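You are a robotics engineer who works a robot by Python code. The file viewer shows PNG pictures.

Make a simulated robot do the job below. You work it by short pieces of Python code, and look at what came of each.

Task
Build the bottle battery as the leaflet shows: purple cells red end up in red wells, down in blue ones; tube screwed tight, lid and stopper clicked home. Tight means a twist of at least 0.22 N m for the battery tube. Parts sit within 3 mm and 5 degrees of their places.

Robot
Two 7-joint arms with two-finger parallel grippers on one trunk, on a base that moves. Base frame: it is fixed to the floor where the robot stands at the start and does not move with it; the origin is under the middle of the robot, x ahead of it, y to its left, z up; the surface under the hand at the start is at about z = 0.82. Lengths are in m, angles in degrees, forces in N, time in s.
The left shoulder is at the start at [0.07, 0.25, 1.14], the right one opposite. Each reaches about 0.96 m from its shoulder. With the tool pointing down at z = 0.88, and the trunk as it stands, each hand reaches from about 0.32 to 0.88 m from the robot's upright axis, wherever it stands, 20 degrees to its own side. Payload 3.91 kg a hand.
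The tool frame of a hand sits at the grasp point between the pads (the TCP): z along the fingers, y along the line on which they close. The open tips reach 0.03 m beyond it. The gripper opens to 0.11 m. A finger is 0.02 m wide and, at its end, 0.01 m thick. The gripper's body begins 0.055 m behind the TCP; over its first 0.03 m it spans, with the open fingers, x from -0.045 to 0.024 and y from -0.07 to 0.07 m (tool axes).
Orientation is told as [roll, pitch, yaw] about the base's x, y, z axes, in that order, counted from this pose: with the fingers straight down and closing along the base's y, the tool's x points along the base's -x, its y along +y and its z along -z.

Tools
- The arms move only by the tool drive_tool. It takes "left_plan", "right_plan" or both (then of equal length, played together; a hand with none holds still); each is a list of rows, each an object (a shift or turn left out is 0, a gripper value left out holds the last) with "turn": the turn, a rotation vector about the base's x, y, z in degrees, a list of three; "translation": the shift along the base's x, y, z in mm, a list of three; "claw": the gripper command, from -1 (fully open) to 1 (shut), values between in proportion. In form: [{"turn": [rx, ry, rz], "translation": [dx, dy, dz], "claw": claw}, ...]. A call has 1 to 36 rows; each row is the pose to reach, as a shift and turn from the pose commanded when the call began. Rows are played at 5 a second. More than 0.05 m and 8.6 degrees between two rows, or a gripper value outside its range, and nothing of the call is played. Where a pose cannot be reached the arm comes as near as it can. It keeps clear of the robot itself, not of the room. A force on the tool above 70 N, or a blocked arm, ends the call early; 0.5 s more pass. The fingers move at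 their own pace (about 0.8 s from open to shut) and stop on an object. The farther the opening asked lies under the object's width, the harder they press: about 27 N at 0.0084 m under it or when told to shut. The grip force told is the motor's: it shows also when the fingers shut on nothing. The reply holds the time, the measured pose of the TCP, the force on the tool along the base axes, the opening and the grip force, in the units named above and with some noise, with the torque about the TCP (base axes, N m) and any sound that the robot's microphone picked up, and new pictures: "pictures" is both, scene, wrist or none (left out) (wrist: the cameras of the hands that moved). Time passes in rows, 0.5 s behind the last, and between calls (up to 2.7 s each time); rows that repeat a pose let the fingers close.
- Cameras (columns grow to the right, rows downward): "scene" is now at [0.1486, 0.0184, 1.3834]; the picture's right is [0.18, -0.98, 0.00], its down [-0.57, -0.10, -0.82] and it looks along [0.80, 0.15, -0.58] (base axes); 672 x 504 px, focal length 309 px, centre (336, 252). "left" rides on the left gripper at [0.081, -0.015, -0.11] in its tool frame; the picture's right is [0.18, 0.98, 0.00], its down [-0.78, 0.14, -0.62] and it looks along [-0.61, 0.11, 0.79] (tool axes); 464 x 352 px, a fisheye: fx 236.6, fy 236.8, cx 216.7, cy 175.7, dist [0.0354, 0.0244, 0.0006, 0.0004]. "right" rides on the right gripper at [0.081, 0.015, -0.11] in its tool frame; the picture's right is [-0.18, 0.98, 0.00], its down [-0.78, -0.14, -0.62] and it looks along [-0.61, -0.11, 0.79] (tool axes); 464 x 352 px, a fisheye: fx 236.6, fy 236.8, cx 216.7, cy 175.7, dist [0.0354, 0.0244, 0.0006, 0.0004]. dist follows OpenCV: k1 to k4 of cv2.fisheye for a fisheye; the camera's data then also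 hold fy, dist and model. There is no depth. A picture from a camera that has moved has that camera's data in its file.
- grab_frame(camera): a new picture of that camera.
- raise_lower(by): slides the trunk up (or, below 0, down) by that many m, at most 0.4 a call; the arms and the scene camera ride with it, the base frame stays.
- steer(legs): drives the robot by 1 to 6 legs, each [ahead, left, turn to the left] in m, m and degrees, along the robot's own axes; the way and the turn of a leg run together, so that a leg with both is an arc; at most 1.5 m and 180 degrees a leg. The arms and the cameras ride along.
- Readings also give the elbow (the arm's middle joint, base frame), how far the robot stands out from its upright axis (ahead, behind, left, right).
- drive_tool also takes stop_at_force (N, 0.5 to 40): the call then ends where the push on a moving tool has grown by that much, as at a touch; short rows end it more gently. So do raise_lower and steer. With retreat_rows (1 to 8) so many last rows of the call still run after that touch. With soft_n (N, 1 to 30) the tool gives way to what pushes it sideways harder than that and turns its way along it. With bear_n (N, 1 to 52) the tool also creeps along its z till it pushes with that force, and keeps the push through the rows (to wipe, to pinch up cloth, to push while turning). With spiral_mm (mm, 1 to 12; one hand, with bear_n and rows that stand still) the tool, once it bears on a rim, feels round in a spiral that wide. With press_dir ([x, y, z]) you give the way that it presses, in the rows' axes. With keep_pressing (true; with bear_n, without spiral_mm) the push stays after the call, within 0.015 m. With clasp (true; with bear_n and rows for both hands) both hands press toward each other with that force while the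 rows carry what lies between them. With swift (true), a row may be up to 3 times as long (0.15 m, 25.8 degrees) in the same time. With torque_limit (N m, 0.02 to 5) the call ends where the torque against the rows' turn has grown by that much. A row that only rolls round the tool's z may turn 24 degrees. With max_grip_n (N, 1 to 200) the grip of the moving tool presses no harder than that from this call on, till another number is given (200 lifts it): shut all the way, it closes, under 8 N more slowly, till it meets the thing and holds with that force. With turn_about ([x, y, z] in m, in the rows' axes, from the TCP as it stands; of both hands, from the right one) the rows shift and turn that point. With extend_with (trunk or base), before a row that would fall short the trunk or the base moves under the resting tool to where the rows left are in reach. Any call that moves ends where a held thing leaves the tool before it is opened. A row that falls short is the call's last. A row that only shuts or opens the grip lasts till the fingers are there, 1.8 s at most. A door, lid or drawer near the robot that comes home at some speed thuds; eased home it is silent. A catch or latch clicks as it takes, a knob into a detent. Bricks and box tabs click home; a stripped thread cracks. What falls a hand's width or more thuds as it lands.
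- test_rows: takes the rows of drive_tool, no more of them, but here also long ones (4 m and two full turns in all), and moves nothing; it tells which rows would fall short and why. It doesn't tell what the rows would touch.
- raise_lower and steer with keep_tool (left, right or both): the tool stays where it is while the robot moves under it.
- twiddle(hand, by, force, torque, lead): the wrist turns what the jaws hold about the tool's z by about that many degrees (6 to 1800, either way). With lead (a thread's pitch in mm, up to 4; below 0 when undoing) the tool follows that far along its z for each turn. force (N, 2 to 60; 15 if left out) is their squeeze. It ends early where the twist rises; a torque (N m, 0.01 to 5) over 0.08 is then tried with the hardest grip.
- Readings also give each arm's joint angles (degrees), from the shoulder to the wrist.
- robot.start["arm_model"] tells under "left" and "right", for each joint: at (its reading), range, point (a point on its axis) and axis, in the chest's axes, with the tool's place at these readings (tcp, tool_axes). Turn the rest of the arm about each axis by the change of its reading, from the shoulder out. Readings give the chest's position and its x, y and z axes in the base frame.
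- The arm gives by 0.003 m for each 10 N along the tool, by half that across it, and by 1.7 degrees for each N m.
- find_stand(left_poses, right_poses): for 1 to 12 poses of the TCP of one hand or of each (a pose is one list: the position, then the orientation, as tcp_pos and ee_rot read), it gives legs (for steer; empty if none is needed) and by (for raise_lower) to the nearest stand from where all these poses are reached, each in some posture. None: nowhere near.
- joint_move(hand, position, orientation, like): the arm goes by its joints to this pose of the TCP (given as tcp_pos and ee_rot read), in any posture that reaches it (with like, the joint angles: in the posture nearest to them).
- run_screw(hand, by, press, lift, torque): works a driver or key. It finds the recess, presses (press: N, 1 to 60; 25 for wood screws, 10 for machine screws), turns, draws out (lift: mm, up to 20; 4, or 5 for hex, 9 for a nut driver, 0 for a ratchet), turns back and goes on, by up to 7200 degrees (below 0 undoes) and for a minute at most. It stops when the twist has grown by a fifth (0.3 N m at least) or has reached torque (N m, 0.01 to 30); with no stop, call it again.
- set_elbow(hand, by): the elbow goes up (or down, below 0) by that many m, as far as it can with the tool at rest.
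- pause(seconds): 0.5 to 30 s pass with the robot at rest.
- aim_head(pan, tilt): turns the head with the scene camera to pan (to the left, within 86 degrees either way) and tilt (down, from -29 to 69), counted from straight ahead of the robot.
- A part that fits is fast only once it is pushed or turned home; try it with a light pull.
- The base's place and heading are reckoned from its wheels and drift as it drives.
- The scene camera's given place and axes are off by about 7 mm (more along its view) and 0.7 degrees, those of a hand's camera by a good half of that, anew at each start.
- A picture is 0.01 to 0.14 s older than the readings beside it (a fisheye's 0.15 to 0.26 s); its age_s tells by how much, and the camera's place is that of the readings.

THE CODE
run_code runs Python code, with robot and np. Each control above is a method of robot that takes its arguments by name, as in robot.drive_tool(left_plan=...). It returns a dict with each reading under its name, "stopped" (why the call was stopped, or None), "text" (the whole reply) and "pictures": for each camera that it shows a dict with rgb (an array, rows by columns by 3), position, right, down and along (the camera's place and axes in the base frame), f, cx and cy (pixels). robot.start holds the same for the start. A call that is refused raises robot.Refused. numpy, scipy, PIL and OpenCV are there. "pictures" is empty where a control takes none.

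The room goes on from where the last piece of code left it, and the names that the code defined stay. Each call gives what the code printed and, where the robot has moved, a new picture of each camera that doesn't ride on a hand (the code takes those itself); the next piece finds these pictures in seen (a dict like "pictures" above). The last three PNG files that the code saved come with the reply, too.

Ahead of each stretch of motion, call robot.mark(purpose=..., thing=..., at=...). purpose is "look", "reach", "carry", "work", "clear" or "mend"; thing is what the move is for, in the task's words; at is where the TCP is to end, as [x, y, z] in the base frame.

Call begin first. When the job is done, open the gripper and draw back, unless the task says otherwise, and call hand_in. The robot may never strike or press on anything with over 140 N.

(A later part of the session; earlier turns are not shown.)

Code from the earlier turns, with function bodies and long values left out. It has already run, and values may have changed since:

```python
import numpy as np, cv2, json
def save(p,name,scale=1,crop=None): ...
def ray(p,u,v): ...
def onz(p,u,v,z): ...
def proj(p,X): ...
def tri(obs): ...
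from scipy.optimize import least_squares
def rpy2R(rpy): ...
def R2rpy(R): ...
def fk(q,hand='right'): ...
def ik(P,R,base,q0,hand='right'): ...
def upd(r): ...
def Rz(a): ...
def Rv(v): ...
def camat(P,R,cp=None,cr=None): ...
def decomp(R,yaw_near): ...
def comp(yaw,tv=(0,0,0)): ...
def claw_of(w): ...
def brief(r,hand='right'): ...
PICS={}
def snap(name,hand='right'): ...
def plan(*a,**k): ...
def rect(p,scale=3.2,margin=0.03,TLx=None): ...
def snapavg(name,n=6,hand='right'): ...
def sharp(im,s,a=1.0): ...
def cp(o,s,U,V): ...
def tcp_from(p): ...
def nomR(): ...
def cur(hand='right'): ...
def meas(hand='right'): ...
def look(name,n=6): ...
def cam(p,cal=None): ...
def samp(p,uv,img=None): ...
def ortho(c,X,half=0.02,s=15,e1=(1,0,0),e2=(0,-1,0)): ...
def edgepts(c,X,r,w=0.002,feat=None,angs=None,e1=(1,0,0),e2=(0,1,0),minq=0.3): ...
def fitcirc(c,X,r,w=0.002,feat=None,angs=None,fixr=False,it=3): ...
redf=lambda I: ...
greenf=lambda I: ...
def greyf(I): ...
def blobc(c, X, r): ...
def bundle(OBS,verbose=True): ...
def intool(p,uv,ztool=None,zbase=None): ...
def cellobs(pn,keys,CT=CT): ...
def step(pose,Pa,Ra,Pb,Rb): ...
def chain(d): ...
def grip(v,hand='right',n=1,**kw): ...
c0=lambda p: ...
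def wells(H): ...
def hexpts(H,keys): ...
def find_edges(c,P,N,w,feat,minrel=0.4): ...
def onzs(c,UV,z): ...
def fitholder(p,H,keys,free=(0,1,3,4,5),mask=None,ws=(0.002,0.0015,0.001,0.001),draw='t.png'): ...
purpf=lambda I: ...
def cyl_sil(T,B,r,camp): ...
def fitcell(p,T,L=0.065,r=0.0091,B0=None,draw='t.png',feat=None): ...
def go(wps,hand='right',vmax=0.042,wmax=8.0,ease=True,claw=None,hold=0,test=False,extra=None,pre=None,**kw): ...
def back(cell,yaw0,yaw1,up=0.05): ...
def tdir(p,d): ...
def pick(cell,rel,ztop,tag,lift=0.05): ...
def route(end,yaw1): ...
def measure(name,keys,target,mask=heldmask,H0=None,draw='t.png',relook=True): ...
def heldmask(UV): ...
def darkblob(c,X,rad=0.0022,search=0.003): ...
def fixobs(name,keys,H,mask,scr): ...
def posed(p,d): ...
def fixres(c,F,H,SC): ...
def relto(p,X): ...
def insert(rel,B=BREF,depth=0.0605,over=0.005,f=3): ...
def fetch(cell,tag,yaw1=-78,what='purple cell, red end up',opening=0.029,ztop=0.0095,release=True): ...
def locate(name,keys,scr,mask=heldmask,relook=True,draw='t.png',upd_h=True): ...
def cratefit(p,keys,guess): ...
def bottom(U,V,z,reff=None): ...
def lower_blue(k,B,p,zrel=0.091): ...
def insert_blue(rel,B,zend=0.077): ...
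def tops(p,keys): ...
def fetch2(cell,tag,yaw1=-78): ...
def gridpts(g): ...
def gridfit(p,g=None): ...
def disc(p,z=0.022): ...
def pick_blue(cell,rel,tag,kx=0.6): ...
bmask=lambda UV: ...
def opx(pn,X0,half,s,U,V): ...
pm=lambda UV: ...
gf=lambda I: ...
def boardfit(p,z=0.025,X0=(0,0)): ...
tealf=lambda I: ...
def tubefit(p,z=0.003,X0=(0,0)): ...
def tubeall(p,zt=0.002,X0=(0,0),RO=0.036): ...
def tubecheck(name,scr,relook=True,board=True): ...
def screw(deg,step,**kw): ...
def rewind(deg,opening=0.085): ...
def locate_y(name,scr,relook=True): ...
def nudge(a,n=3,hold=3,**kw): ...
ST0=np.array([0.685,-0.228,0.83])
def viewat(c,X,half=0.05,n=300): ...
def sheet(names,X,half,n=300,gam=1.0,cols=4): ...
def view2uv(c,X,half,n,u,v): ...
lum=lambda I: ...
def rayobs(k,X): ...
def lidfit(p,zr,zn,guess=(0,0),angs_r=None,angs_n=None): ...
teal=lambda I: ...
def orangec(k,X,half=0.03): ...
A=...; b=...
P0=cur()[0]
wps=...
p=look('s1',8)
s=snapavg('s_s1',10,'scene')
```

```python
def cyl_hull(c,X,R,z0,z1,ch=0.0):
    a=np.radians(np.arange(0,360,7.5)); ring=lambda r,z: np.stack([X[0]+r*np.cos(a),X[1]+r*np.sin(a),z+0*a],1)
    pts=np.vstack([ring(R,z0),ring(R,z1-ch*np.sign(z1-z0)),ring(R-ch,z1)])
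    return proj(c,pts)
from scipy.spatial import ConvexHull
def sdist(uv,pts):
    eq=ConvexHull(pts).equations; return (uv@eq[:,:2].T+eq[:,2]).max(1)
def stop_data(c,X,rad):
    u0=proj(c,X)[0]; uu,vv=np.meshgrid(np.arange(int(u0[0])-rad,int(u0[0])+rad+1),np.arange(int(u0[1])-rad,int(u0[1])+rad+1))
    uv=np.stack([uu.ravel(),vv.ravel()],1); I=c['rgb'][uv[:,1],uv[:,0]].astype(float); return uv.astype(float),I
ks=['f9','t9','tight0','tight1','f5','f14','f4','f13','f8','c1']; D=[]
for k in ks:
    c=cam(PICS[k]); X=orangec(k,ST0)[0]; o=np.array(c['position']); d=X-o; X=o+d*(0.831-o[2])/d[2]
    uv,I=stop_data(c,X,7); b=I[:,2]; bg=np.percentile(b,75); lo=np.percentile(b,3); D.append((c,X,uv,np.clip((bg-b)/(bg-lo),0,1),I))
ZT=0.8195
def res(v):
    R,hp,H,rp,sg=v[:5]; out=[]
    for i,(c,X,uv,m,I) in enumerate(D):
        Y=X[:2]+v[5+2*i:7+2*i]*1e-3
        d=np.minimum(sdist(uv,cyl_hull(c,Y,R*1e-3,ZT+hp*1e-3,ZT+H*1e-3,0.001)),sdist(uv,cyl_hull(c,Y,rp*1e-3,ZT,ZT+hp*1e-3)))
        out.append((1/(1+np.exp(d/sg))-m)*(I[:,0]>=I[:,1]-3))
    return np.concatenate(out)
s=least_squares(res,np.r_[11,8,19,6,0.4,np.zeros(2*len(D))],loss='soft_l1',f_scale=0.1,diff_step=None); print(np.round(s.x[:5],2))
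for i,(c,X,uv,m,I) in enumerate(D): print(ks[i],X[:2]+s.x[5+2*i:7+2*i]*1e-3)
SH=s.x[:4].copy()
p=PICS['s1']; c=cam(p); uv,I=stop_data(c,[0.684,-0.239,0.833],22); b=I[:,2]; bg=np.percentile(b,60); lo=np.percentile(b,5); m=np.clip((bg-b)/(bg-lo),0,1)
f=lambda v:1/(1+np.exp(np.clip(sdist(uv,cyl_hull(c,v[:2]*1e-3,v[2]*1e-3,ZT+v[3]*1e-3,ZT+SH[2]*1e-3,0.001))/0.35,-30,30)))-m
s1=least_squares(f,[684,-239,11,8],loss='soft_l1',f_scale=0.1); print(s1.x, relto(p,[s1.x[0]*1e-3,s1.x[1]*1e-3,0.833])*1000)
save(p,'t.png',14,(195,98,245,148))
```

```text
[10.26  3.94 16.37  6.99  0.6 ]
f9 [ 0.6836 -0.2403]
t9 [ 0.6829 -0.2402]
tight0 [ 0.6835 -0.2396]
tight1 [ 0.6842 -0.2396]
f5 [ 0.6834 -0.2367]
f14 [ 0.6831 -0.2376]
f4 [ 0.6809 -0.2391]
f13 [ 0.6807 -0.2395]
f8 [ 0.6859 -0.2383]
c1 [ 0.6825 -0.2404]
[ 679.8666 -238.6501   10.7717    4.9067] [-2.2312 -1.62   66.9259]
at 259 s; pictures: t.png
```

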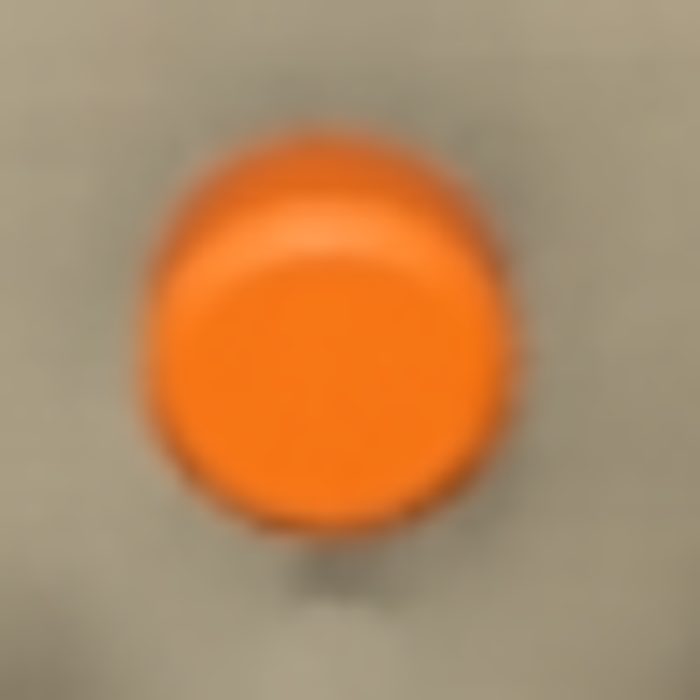

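```python
def stopfit(p,zb,guess=(0,0),free=False,H=0.019,hp=0.007,mask=None):
    """the stopper's axis in the tool frame, its foot at tool z = zb"""
    c=c0(p); uv,I=stop_data(c,[guess[0],guess[1],zb-0.013],24); o=(I[:,0]-I[:,2])/(I[:,0]+I[:,2]+20); b=I[:,2]
    red=I[:,0]-I[:,1]; lo=np.percentile(red,30); hi=np.percentile(red,93); m=np.clip((red-lo)/(0.8*(hi-lo)),0,1)
    w=np.ones(len(m)) if mask is None else mask(uv)
    f=lambda v:w*(1/(1+np.exp(np.clip(sdist(uv,cyl_hull(c,v[:2]*1e-3,v[2]*1e-3,zb-hp,zb-H,0.002))/0.5,-30,30)))-m)
    s=least_squares(f,[guess[0]*1e3+.01,guess[1]*1e3+.01,10.8],loss='soft_l1',f_scale=0.1); return s.x
print(stopfit(p,0.8999-ZT))
v=stopfit(p,0.8999-ZT); X=p['P']+p['R']@np.array([v[0]*1e-3,v[1]*1e-3,0.067]); print(X)
P=np.r_[X[:2]+0.5*(cur()[0]-p['P'])[:2],0.8605]; print(P)
r=go([([P[0],P[1],0.88],-134),(P,-134)],vmax=0.016,claw=[(0,claw_of(0.036))],hold=1)
p=look('s2',8); print(stopfit(p,p['P'][2]-ZT),stopfit(p,0.8605-ZT)); save(p,'t.png',9,(170,100,270,190))
```

```text
[-1.0324 -1.6237 10.8388]
[ 0.6807 -0.2378  0.8329]
[ 0.6814 -0.2382  0.8605]
t 260.5 pos [0.6834, -0.238, 0.8595] rot [0.0, 0.0, -134.6] F [0.1, 0.7, 0.0] M [0.01, 0.02, 0.0] open 0.0359 grip 0.1 q [49.8, 99.3, -101.0, 135.4, -127.3, 52.0, 44.1] elbow [0.6619, -0.5186, 1.2904] | stopped: None
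    ["right joints allow a turn about the tool's z of: [130.0, -220.0]"]
s2 cam-derived [ 0.684  -0.2373  0.8612] [   0.0694    0.0207 -134.549 ] cmd [ 0.6814 -0.2382  0.8605] [   0.    0. -134.]
[-0.5609 -1.6513 10.7565] [-0.1784 -1.5878 10.6982]
at 261 s; pictures: scene, t.png
```

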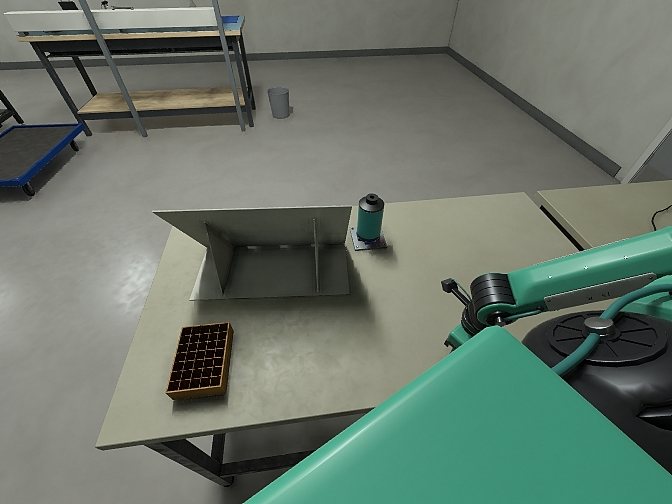

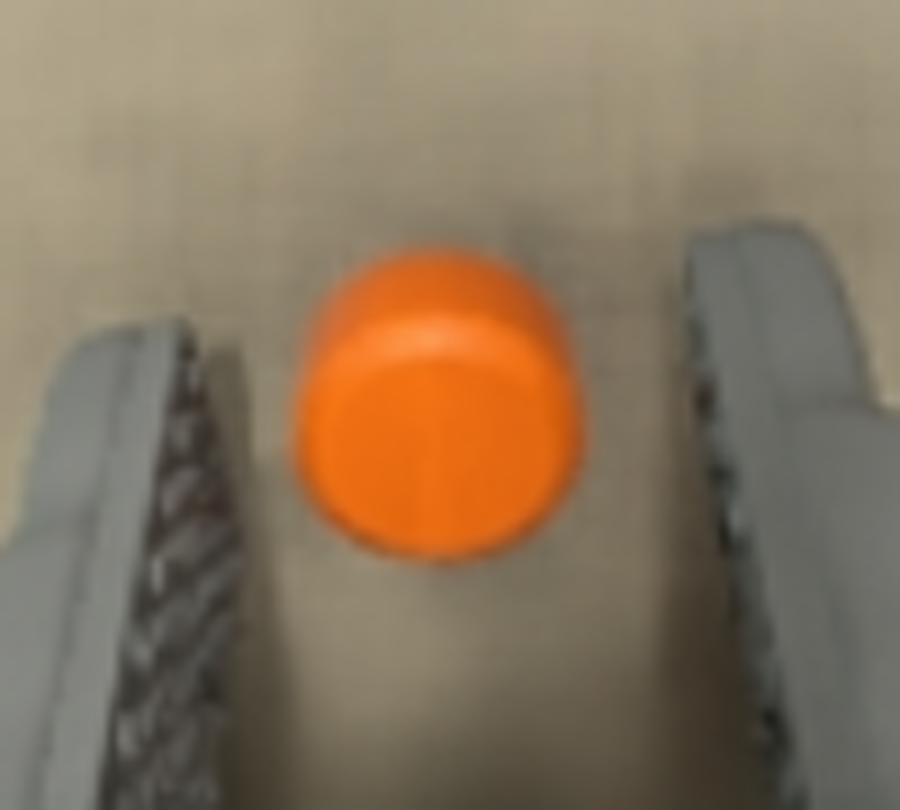

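```python
P=cur()[0]+tdir(None,[-0.0003,-0.0014])+[0,0,-0.0006]
r=go([(P,-134)],claw=[(0,claw_of(0.029))],hold=1,extra=[{'claw':1.0}])
p=look('s3',8); print(stopfit(p,p['P'][2]-ZT),stopfit(p,0.8599-ZT)); save(p,'t.png',9,(170,100,270,190))
```

```text
t 261.6 pos [0.6817, -0.2373, 0.8605] rot [-0.1, -0.1, -134.4] F [0.2, 0.7, 0.0] M [-0.01, 0.02, 0.0] open 0.0207 grip 27.5 q [49.7, 99.1, -101.0, 135.5, -127.4, 52.2, 44.4] elbow [0.6639, -0.5215, 1.2863] | stopped: None
    ["right joints allow a turn about the tool's z of: [130.0, -220.0]"]
s3 cam-derived [ 0.6815 -0.2377  0.861 ] [  -0.0154   -0.2437 -134.6137] cmd [ 0.6802 -0.2375  0.8599] [   0.    0. -134.]
[-2.5059 -0.5699 10.9535] [-1.8175 -0.4682 10.8475]
at 262 s; pictures: scene, t.png
```

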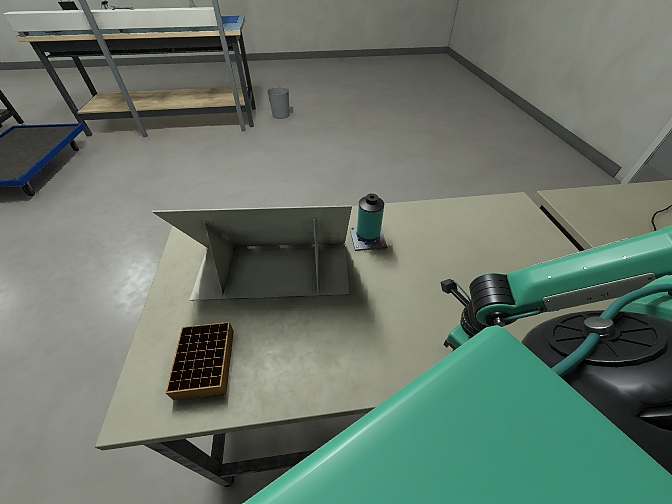

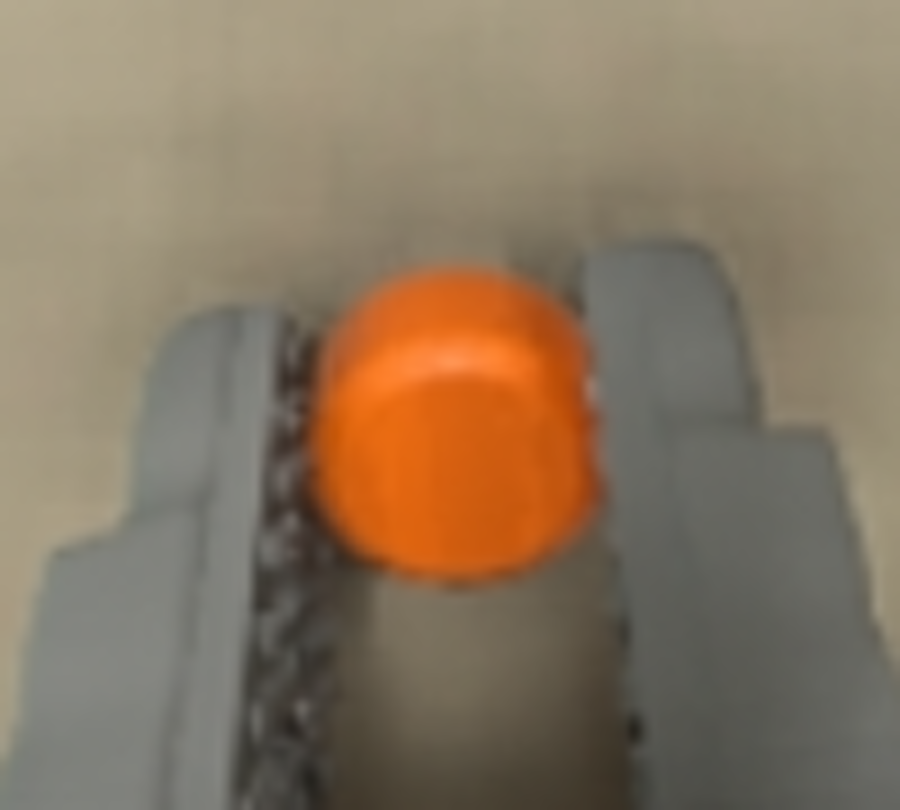

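```python
P0=cur()[0]; SB=np.array([-0.0020,-0.00045,0.041])
robot.mark(purpose='carry',thing='stopper',at=[1.0446,-0.0067,1.012])
wps=[(P0+[0,0,0.025],-134),([0.72,-0.225,0.96],-134),([0.87,-0.16,1.035],-134),([1.02,-0.03,1.058],-134),([1.0442,-0.0072,1.042],-134)]
r=go(wps,vmax=0.036,hold=1)
p=locate('s4',[],[0,1],draw=None); c=cam(p); print(stopfit(p,0.041,guess=(-0.002,0)))
im=(255*(p['rgb']/255.)**0.8).astype(np.uint8); save(im,'t.png',7,(150,40,290,180))
s=snapavg('s_s4',10,'scene'); save(s,'t2.png',16,(350,165,395,220))
```

```text
t 265.5 pos [1.0464, -0.006, 1.0419] rot [-0.1, -0.1, -134.4] F [0.3, 0.1, -0.2] M [0.02, -0.03, 0.0] open 0.0207 grip 26.3 q [75.2, 57.7, -70.7, 73.5, -99.5, 94.1, 9.5] elbow [0.8136, -0.3006, 1.211] | stopped: None
    ["right joints allow a turn about the tool's z of: [160.0, -180.0]"]
s4 cam-derived [ 1.0465 -0.0057  1.0417] [  -0.0192   -0.2749 -134.5728] cmd [ 1.0442 -0.0072  1.042 ] [   0.    0. -134.]
located [ 1.0451 -0.0063  1.0424] [  -0.0256   -0.2751 -134.5634] d [-1.4  -0.58  0.69  0.08  0.08  0.16  0.    0.    0.  ] n 0 mad 0.13 screws px [-0.04  0.    0.04  0.  ]
[-1.9009 -0.7041 10.9305]
at 266 s; pictures: scene, t.png, t2.png
```

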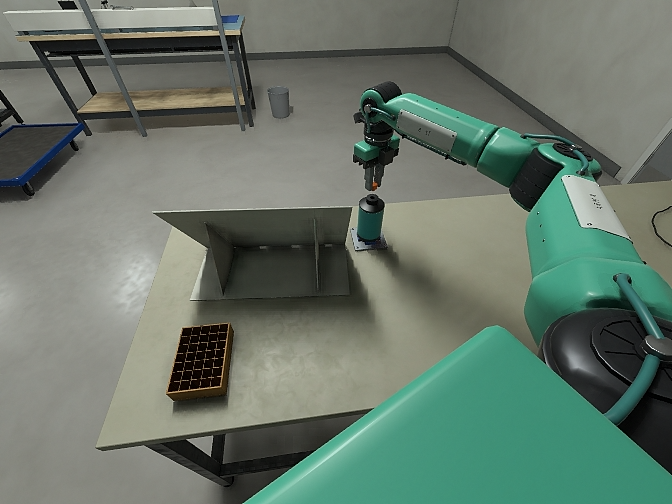

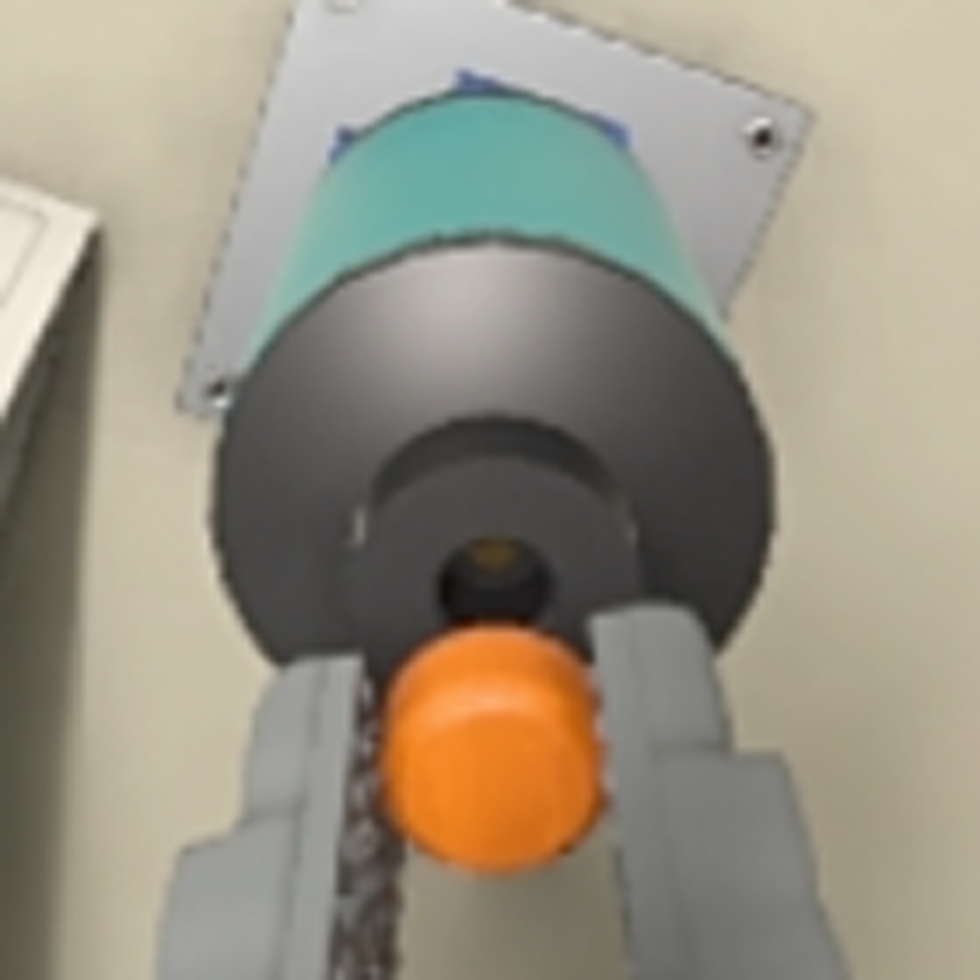

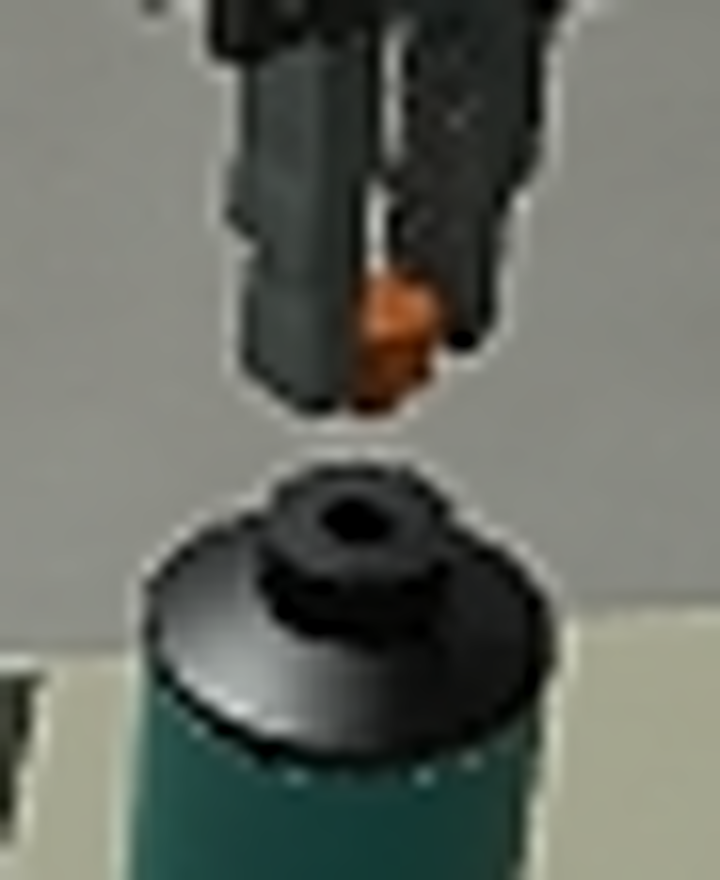

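```python
def lidpos(p):
    c=cam(p)
    X,r_,e=fitcirc(c,[1.0429,-0.0078,0.9529],0.037,0.0025,lambda I:-I[...,1],angs=46+np.r_[np.arange(-115,-50,3),np.arange(55,118,3)]); print('rim sides',X,r_,e)
    X2,r_,e=fitcirc(c,[1.0429,-0.0078,0.9767],0.017,0.0015,lambda I:lum(I),angs=46+np.arange(-50,51,3),fixr=True); print('neck front',X2,r_,e)
    return X,X2
X,X2=lidpos(p)
Xh,rh,e=fitcirc(c,[1.0429,-0.0078,0.9767],0.0063,0.0015,lambda I:-lum(I),angs=46+np.r_[np.arange(-120,-35,4),np.arange(35,121,4)]); print('hole',Xh,rh,e)
print('plug foot',p['P']+p['R']@SB)
```

```text
rim sides [ 1.0425 -0.0088  0.9529] 0.036756275751493414 0.19096518405334692
neck front [ 1.043  -0.0085  0.9767] 0.016999967317308937 0.17419460700855216
hole [ 1.0435 -0.0081  0.9767] 0.006763029838233908 0.12681039994924673
plug foot [ 1.0432 -0.0075  1.0014]
at 266 s; pictures: none, as the robot has not moved
```

```python
HO=np.array([1.0427,-0.0086,0.9767]); SB=np.array([-0.0019,-0.0005,0.041])
P=cur()[0]+[-0.0005,-0.0011,0]; P[2]=1.0205
r=go([(P,-134)],vmax=0.010,hold=1)
p=locate('s5',[],[0,1],draw=None); c=cam(p); print(stopfit(p,0.041,guess=(-0.002,0)))
lidpos(p); print('plug foot',p['P']+p['R']@SB)
im=(255*(p['rgb']/255.)**0.8).astype(np.uint8); save(im,'t.png',7,(150,40,290,180))
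s=snapavg('s_s5',10,'scene'); save(s,'t2.png',16,(350,165,395,220))
```

```text
t 266.6 pos [1.0448, -0.007, 1.0198] rot [-0.1, -0.2, -134.4] F [0.3, 0.2, 0.0] M [0.01, 0.02, 0.04] open 0.0207 grip 27.2 q [73.2, 57.8, -71.0, 73.5, -99.9, 91.9, 9.5] elbow [0.8133, -0.3026, 1.203] | stopped: None
    ["right joints allow a turn about the tool's z of: [160.0, -180.0]"]
s5 cam-derived [ 1.0444 -0.0069  1.0203] [   0.0133   -0.1719 -134.5105] cmd [ 1.0437 -0.0083  1.0205] [   0.    0. -134.]
located [ 1.0447 -0.008   1.0235] [   0.041    -0.1647 -134.5215] d [ 0.34 -1.11  3.18 -0.25 -0.43 -0.19  0.    0.    0.  ] n 0 mad 0.35 screws px [-0.06 -0.04  0.08  0.04]
[-1.8646 -0.7145 10.92  ]
rim sides [ 1.0419 -0.0093  0.9529] 0.03711807874611471 0.1817208255153498
neck front [ 1.0423 -0.0087  0.9767] 0.017000044143013898 0.10683149181798542
plug foot [ 1.043  -0.0091  0.9825]
at 267 s; pictures: scene, t.png, t2.png
```

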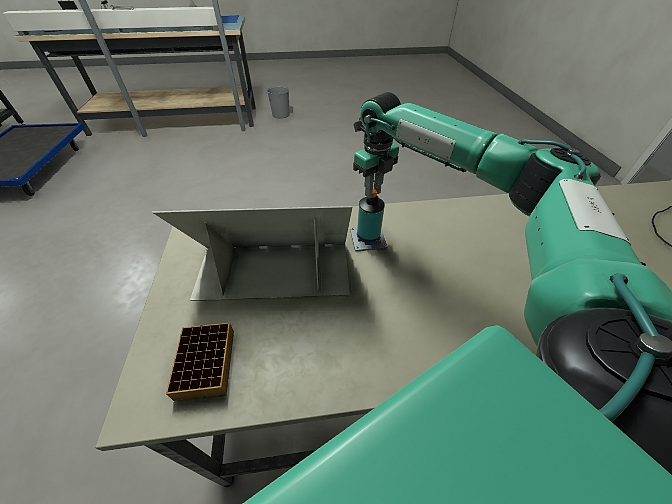

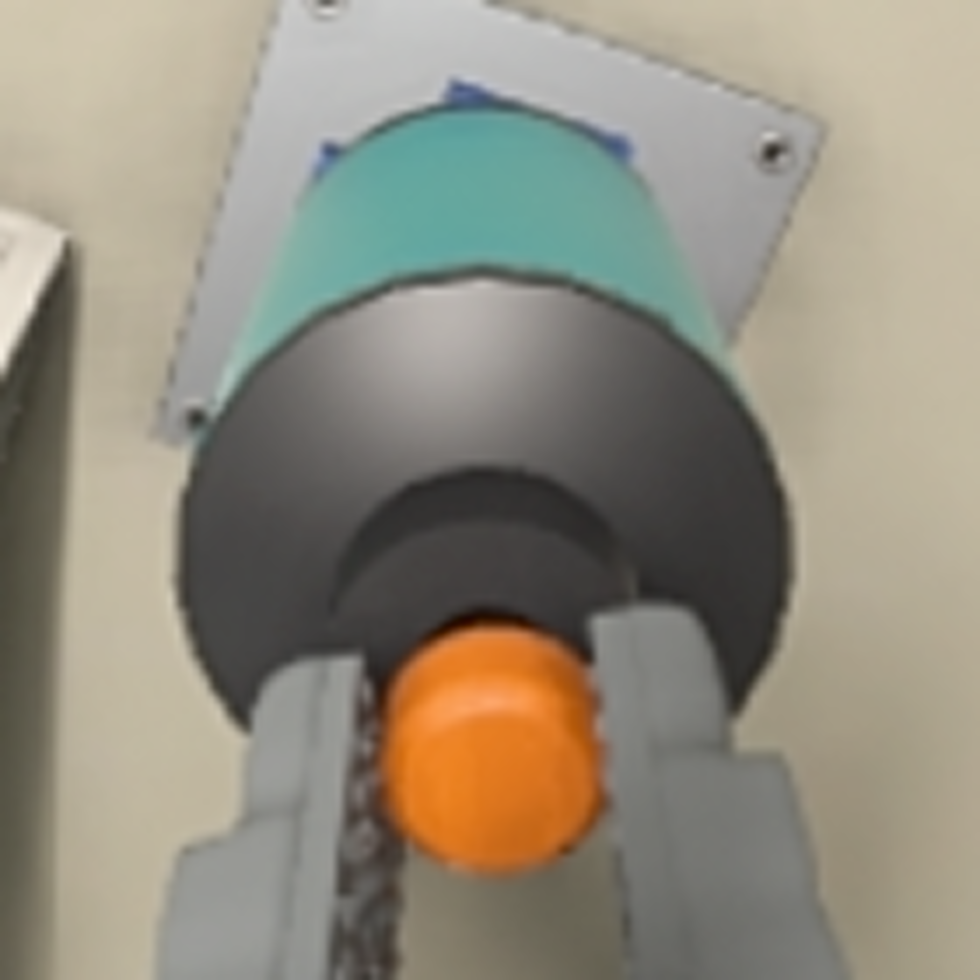

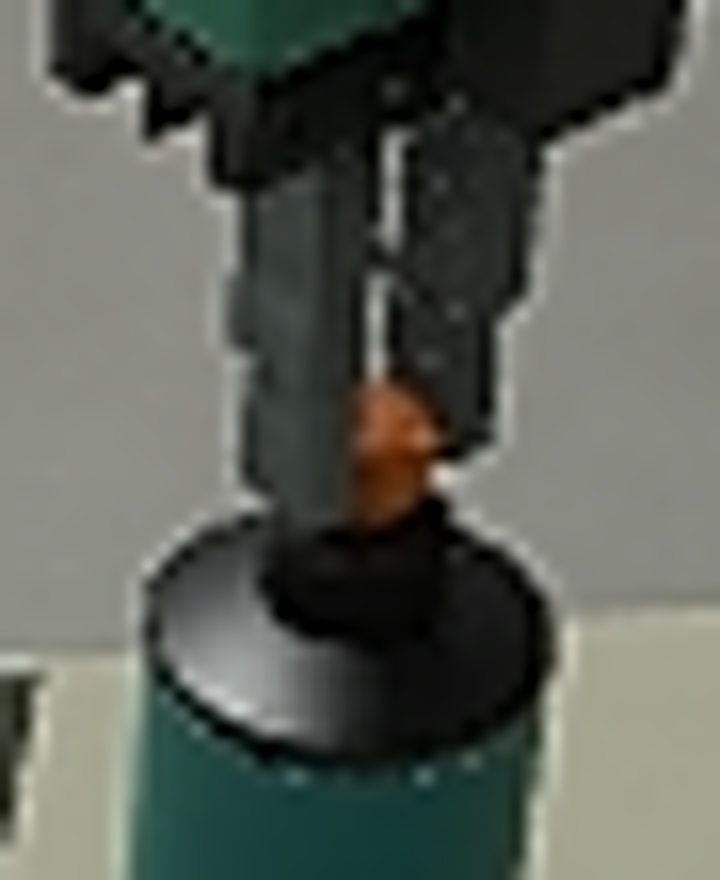

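```python
P=cur()[0]+[-0.0006,0.0003,0]
r=go([([P[0],P[1],1.0195],-134),([P[0],P[1],1.006],-134)],vmax=0.0015,ease=False,stop_at_force=3.5)
p=locate('s6',[],[0,1],draw=None); c=cam(p); print(stopfit(p,0.041,guess=(-0.002,0)))
lidpos(p); print('plug foot',p['P']+p['R']@SB)
im=(255*(p['rgb']/255.)**0.8).astype(np.uint8); save(im,'t.png',7,(150,40,290,180))
s=snapavg('s_s6',10,'scene'); save(s,'t2.png',16,(350,165,395,220))
```

```text
t 268.3 pos [1.0439, -0.0085, 1.0159] rot [0.0, -0.1, -134.4] F [1.1, -0.1, 1.3] M [-0.03, -0.04, 0.03] open 0.0207 grip 27.3 q [72.9, 57.8, -71.1, 73.6, -100.0, 91.5, 9.5] elbow [0.8128, -0.3016, 1.201] | stopped: stopped in row 6 (right hand): the force on the tool changed by as much as was asked; the commanded pose now lies on the row's line, as far along as the tool got
    ["right joints allow a turn about the tool's z of: [160.0, -180.0]", "stopped in row 6 (right hand): the force on the tool changed by as much as was asked; the commanded pose now lies on the row's line, as far along as the tool got"]
s6 cam-derived [ 1.0434 -0.0077  1.0157] [   0.0315   -0.2354 -134.5911] cmd [ 1.0431 -0.008   1.0158] [   0.    0. -134.]
located [ 1.0435 -0.0074  1.0169] [   0.0331   -0.2205 -134.5814] d [ 0.1   0.29  1.19  0.17 -0.2   0.17  0.    0.    0.  ] n 0 mad 0.22 screws px [-0.06 -0.01  0.06  0.01]
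[-1.922  -0.7132 10.8963]
rim sides [ 1.0421 -0.0089  0.9529] 0.036880256265210506 0.17877805150868542
neck front [ 1.0425 -0.0086  0.9767] 0.017000015174716075 0.09751932040397462
plug foot [ 1.0417 -0.0086  0.9759]
at 268 s; pictures: scene, t.png, t2.png
```

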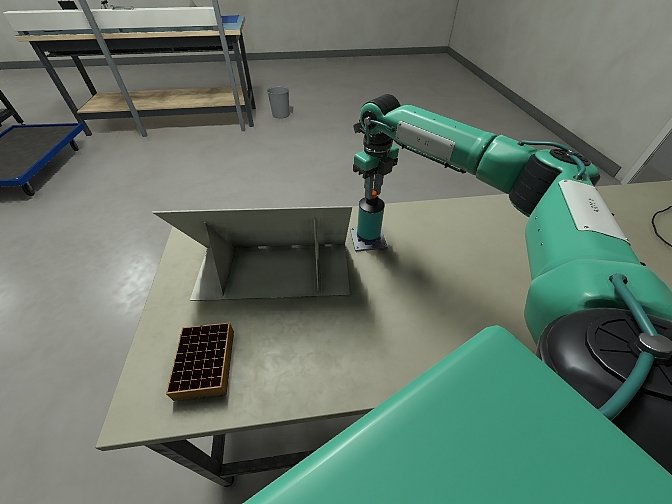

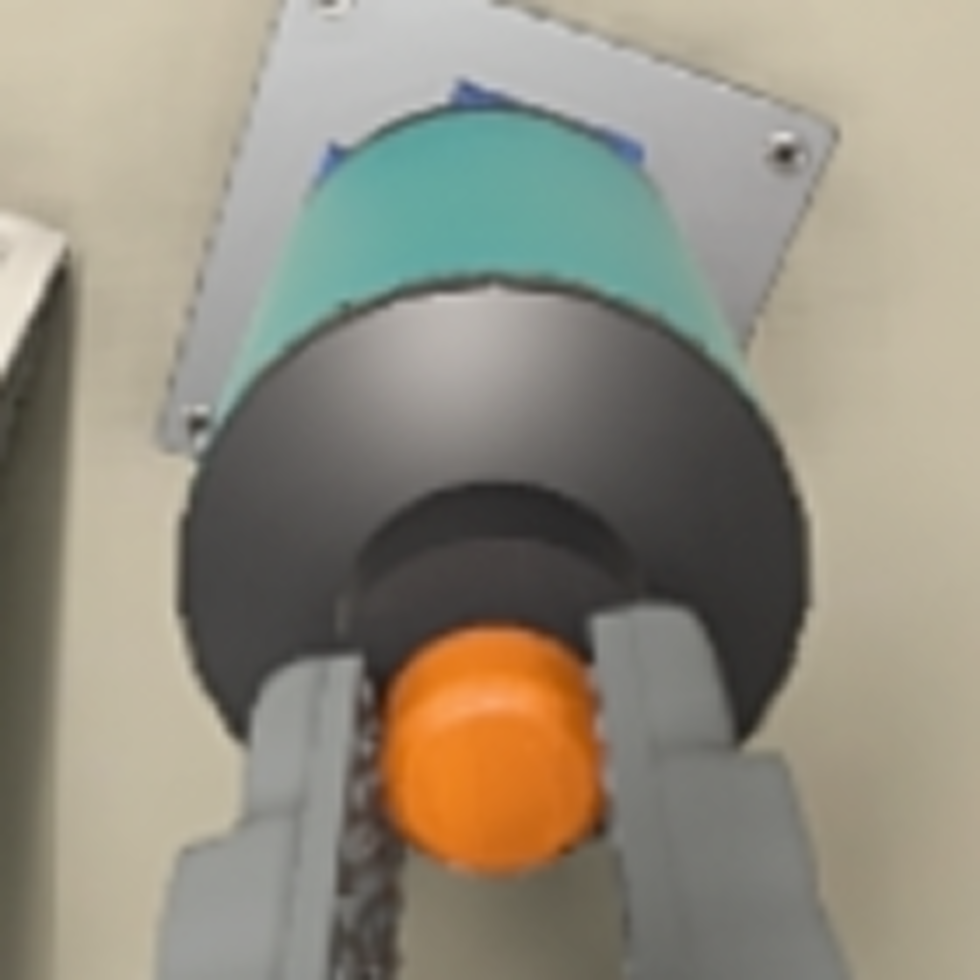

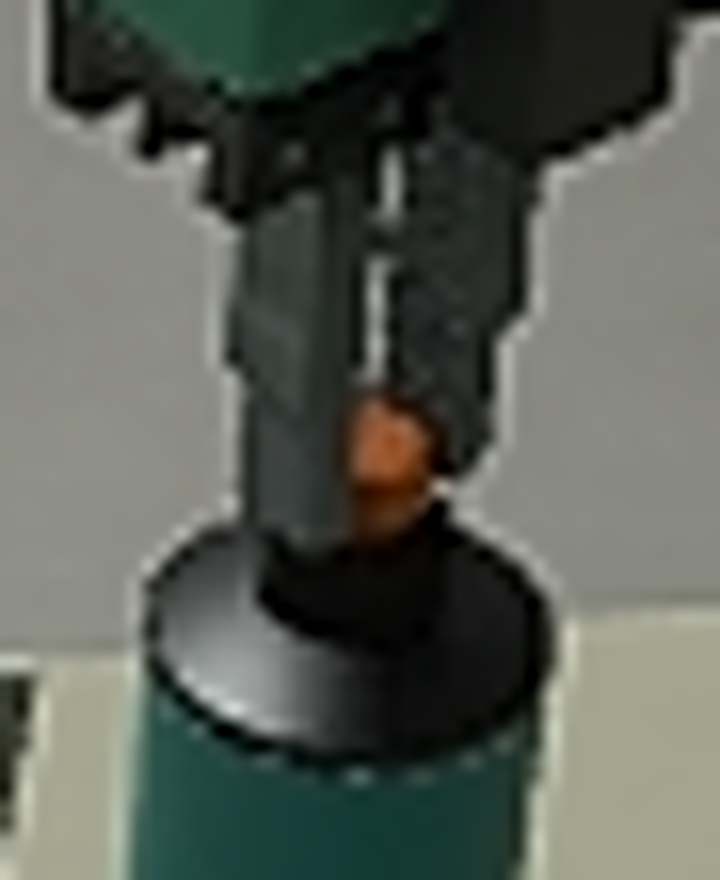

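```python
robot.mark(purpose='work',thing='stopper',at=[1.044,-0.008,1.010])
P=cur()[0]+[0.0008,0.0,0]
r=go([([P[0],P[1],P[2]-0.0002],-134),([P[0],P[1],1.003],-134)],vmax=0.0012,ease=False,stop_at_force=12)
p=locate('s7',[],[0,1],draw=None); c=cam(p); print(stopfit(p,0.041,guess=(-0.002,0)))
lidpos(p); print('plug foot',p['P']+p['R']@SB)
im=(255*(p['rgb']/255.)**0.8).astype(np.uint8); save(im,'t.png',7,(150,40,290,180))
s=snapavg('s_s7',10,'scene'); save(s,'t2.png',16,(350,165,395,220))
```

```text
t 270.9 pos [1.0436, -0.0076, 1.0093] rot [-0.1, 0.0, -134.4] F [0.5, 0.5, 11.3] M [-0.02, 0.05, 0.01] open 0.0207 grip 27.8 q [72.3, 57.6, -71.1, 73.0, -100.1, 90.7, 9.1] elbow [0.8099, -0.2994, 1.2006] | stopped: None
    ["right joints allow a turn about the tool's z of: [160.0, -180.0]", 'heard: snap']
s7 cam-derived [ 1.0437 -0.0084  1.0116] [  -0.0605    0.0381 -134.4987] cmd [ 1.0439 -0.008   1.003 ] [   0.    0. -134.]
located [ 1.0441 -0.0078  1.011 ] [  -0.053     0.0524 -134.5124] d [ 0.38  0.6  -0.55  0.09 -0.27 -0.24  0.    0.    0.  ] n 0 mad 0.38 screws px [-0.07 -0.05  0.07  0.05]
[-2.034  -0.7011 10.8461]
rim sides [ 1.042  -0.0093  0.9529] 0.03682217647339475 0.18094123236567852
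neck front [ 1.0423 -0.009   0.9767] 0.01700000697841677 0.334225116321193
plug foot [ 1.0424 -0.0088  0.97  ]
at 271 s; pictures: scene, t.png, t2.png
```

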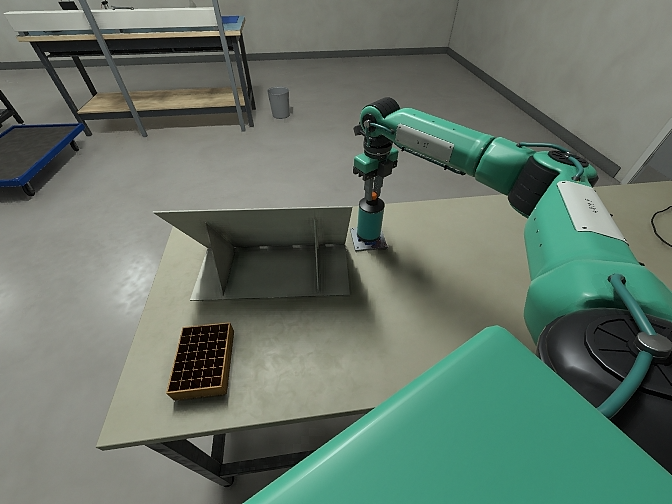

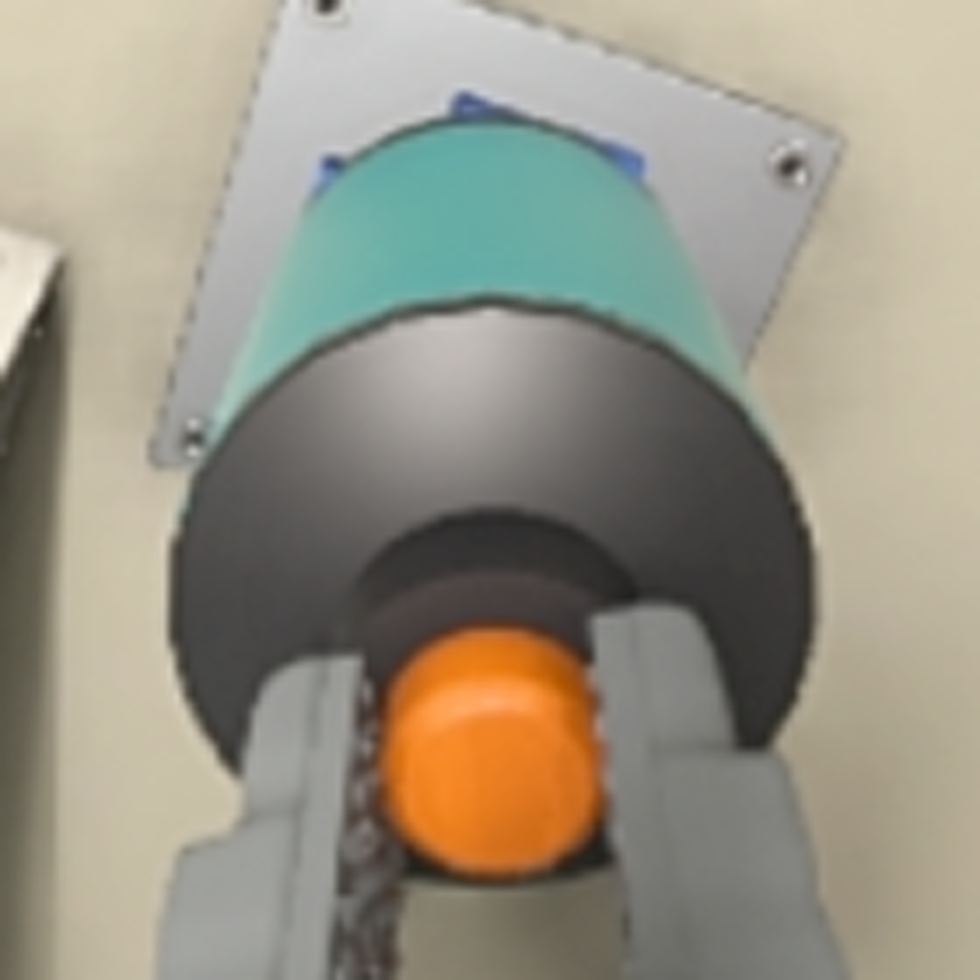

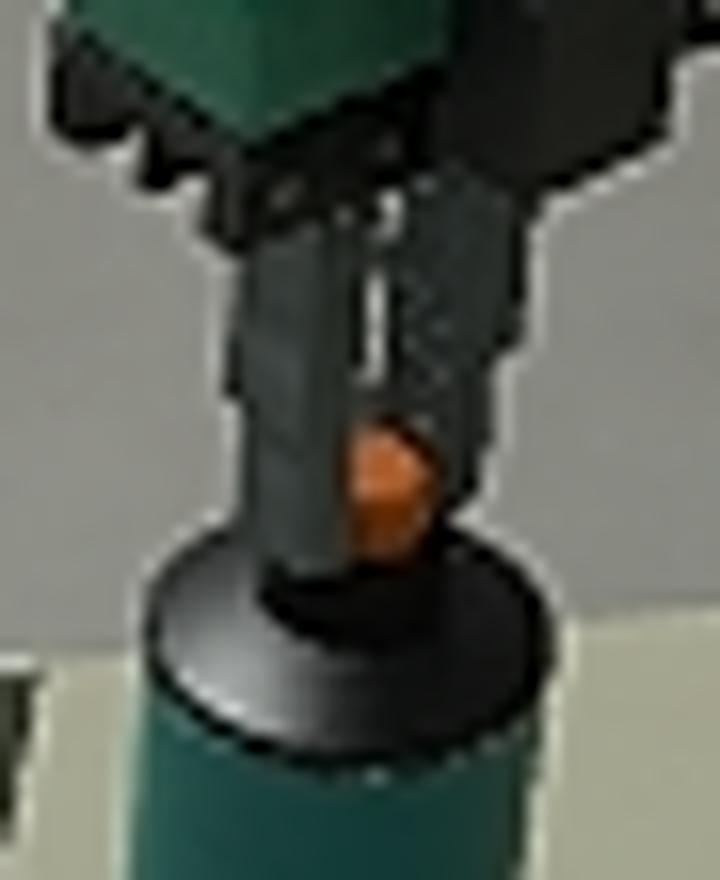

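```python
P=cur()[0]
r=go([([P[0],P[1],1.0102],-134)],vmax=0.004,hold=3); print(r['right_mean force'])
p=locate('s8',[],[0,1],draw=None); c=cam(p); print(stopfit(p,0.041,guess=(-0.002,0)))
lidpos(p); print('plug foot',p['P']+p['R']@SB)
im=(255*(p['rgb']/255.)**0.8).astype(np.uint8); save(im,'t.png',7,(150,40,290,180))
```

```text
t 272.4 pos [1.0438, -0.0075, 1.0094] rot [-0.1, -0.1, -134.4] F [-0.4, 1.0, -1.5] M [0.0, -0.03, -0.02] open 0.0207 grip 27.3 q [72.4, 57.7, -71.1, 73.3, -100.1, 91.0, 9.4] elbow [0.8132, -0.3021, 1.2002] | stopped: None
    ["right joints allow a turn about the tool's z of: [160.0, -180.0]"]
[0.15, 0.39, -1.74]
s8 cam-derived [ 1.0441 -0.0065  1.0116] [  -0.0142   -0.1423 -134.6016] cmd [ 1.0439 -0.008   1.0102] [   0.    0. -134.]
located [ 1.0441 -0.0073  1.0112] [  -0.0096   -0.1412 -134.6066] d [-0.03 -0.79 -0.43 -0.04 -0.07 -0.09  0.    0.    0.  ] n 0 mad 0.08 screws px [-0.01 -0.01  0.01  0.01]
[-2.0281 -0.7101 10.8437]
rim sides [ 1.0419 -0.0089  0.9529] 0.03684558956562663 0.16351873846634107
neck front [ 1.0423 -0.0088  0.9767] 0.016999999409403544 0.3284113116775466
plug foot [ 1.0423 -0.0084  0.9702]
at 272 s; pictures: scene, t.png
```

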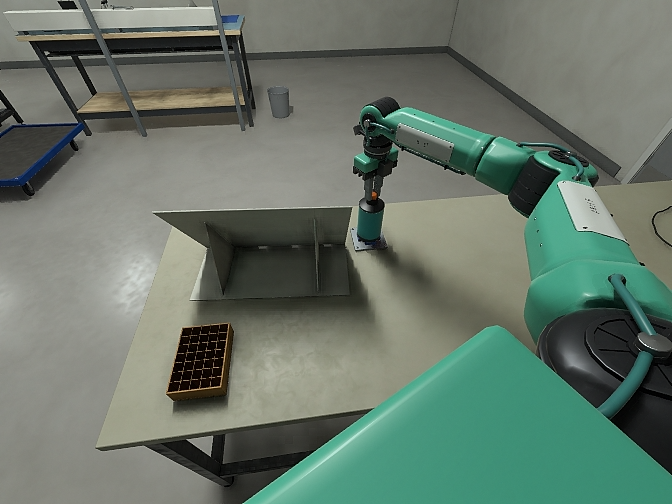

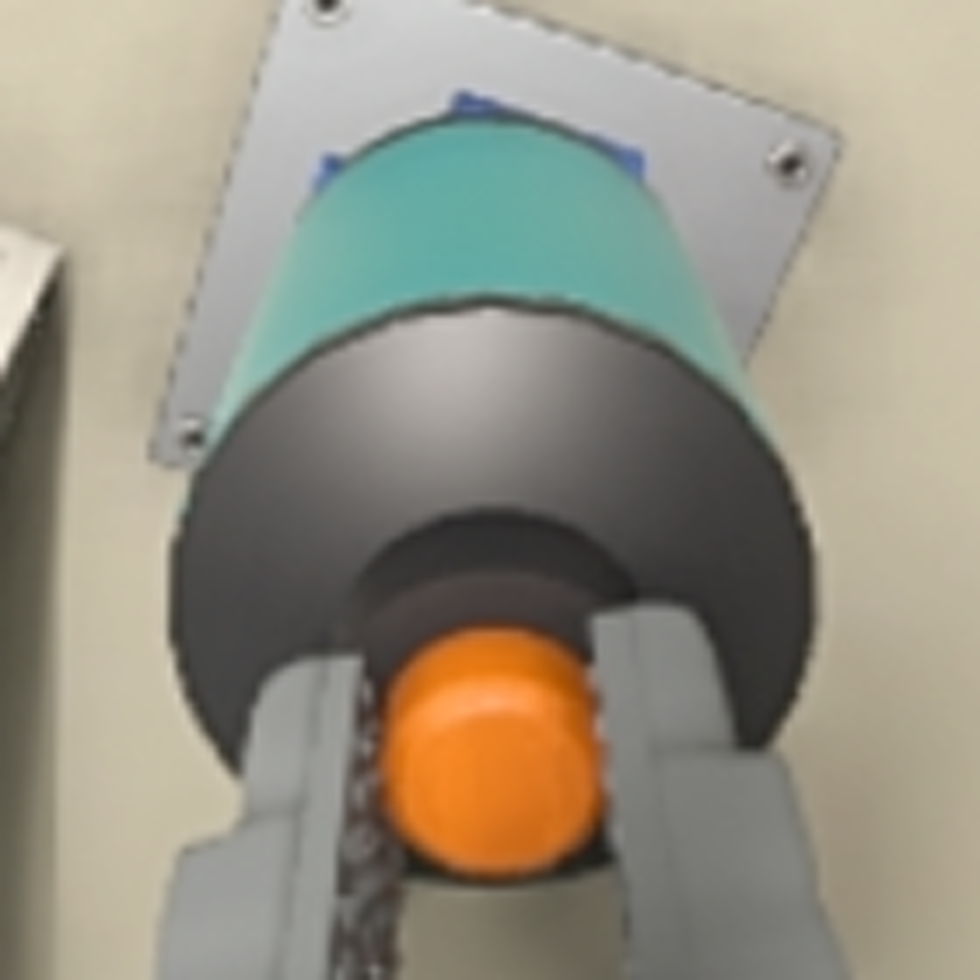

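```python
P0=cur()[0]
robot.mark(purpose='clear',thing='stopper',at=[0.95,-0.17,1.12])
r=grip(claw_of(0.05))
wps=[([P0[0],P0[1],1.05],-134),([1.025,-0.04,1.09],-134),([0.95,-0.17,1.12],-134)]
r=go(wps,vmax=0.036,claw=[(0.3,-1.0)],hold=1)
p=look('end',8); save(p,'t.png',2)
s=snapavg('s_end',12,'scene'); save(s,'t2.png',12,(342,180,400,258))
save(viewat(cam(p),[1.0425,-0.0085,0.92],0.11,700),'r.png')
```

```text
t 273.1 pos [1.0457, -0.0092, 1.0115] rot [-0.1, -0.2, -134.4] F [-0.7, 0.6, 0.5] M [-0.03, -0.01, 0.0] open 0.0506 grip 0.1 q [72.4, 57.7, -71.0, 73.3, -100.0, 91.1, 9.3] elbow [0.8128, -0.3014, 1.2003] | stopped: None
    ["right joints allow a turn about the tool's z of: [160.0, -180.0]"]
t 275.4 pos [0.9527, -0.1713, 1.1195] rot [0.2, 0.0, -134.5] F [-0.2, -0.3, 0.0] M [-0.01, 0.01, 0.0] open 0.11 grip 0.2 q [73.4, 85.6, -65.1, 101.1, -89.9, 98.3, 10.5] elbow [0.729, -0.468, 1.2572] | stopped: None
    ["right joints allow a turn about the tool's z of: [160.0, -180.0]"]
end cam-derived [ 0.9523 -0.1712  1.1211] [   0.2024   -0.047  -134.496 ] cmd [ 0.95 -0.17  1.12] [   0.    0. -134.]
at 275 s; pictures: scene, t.png, t2.png, r.png
```

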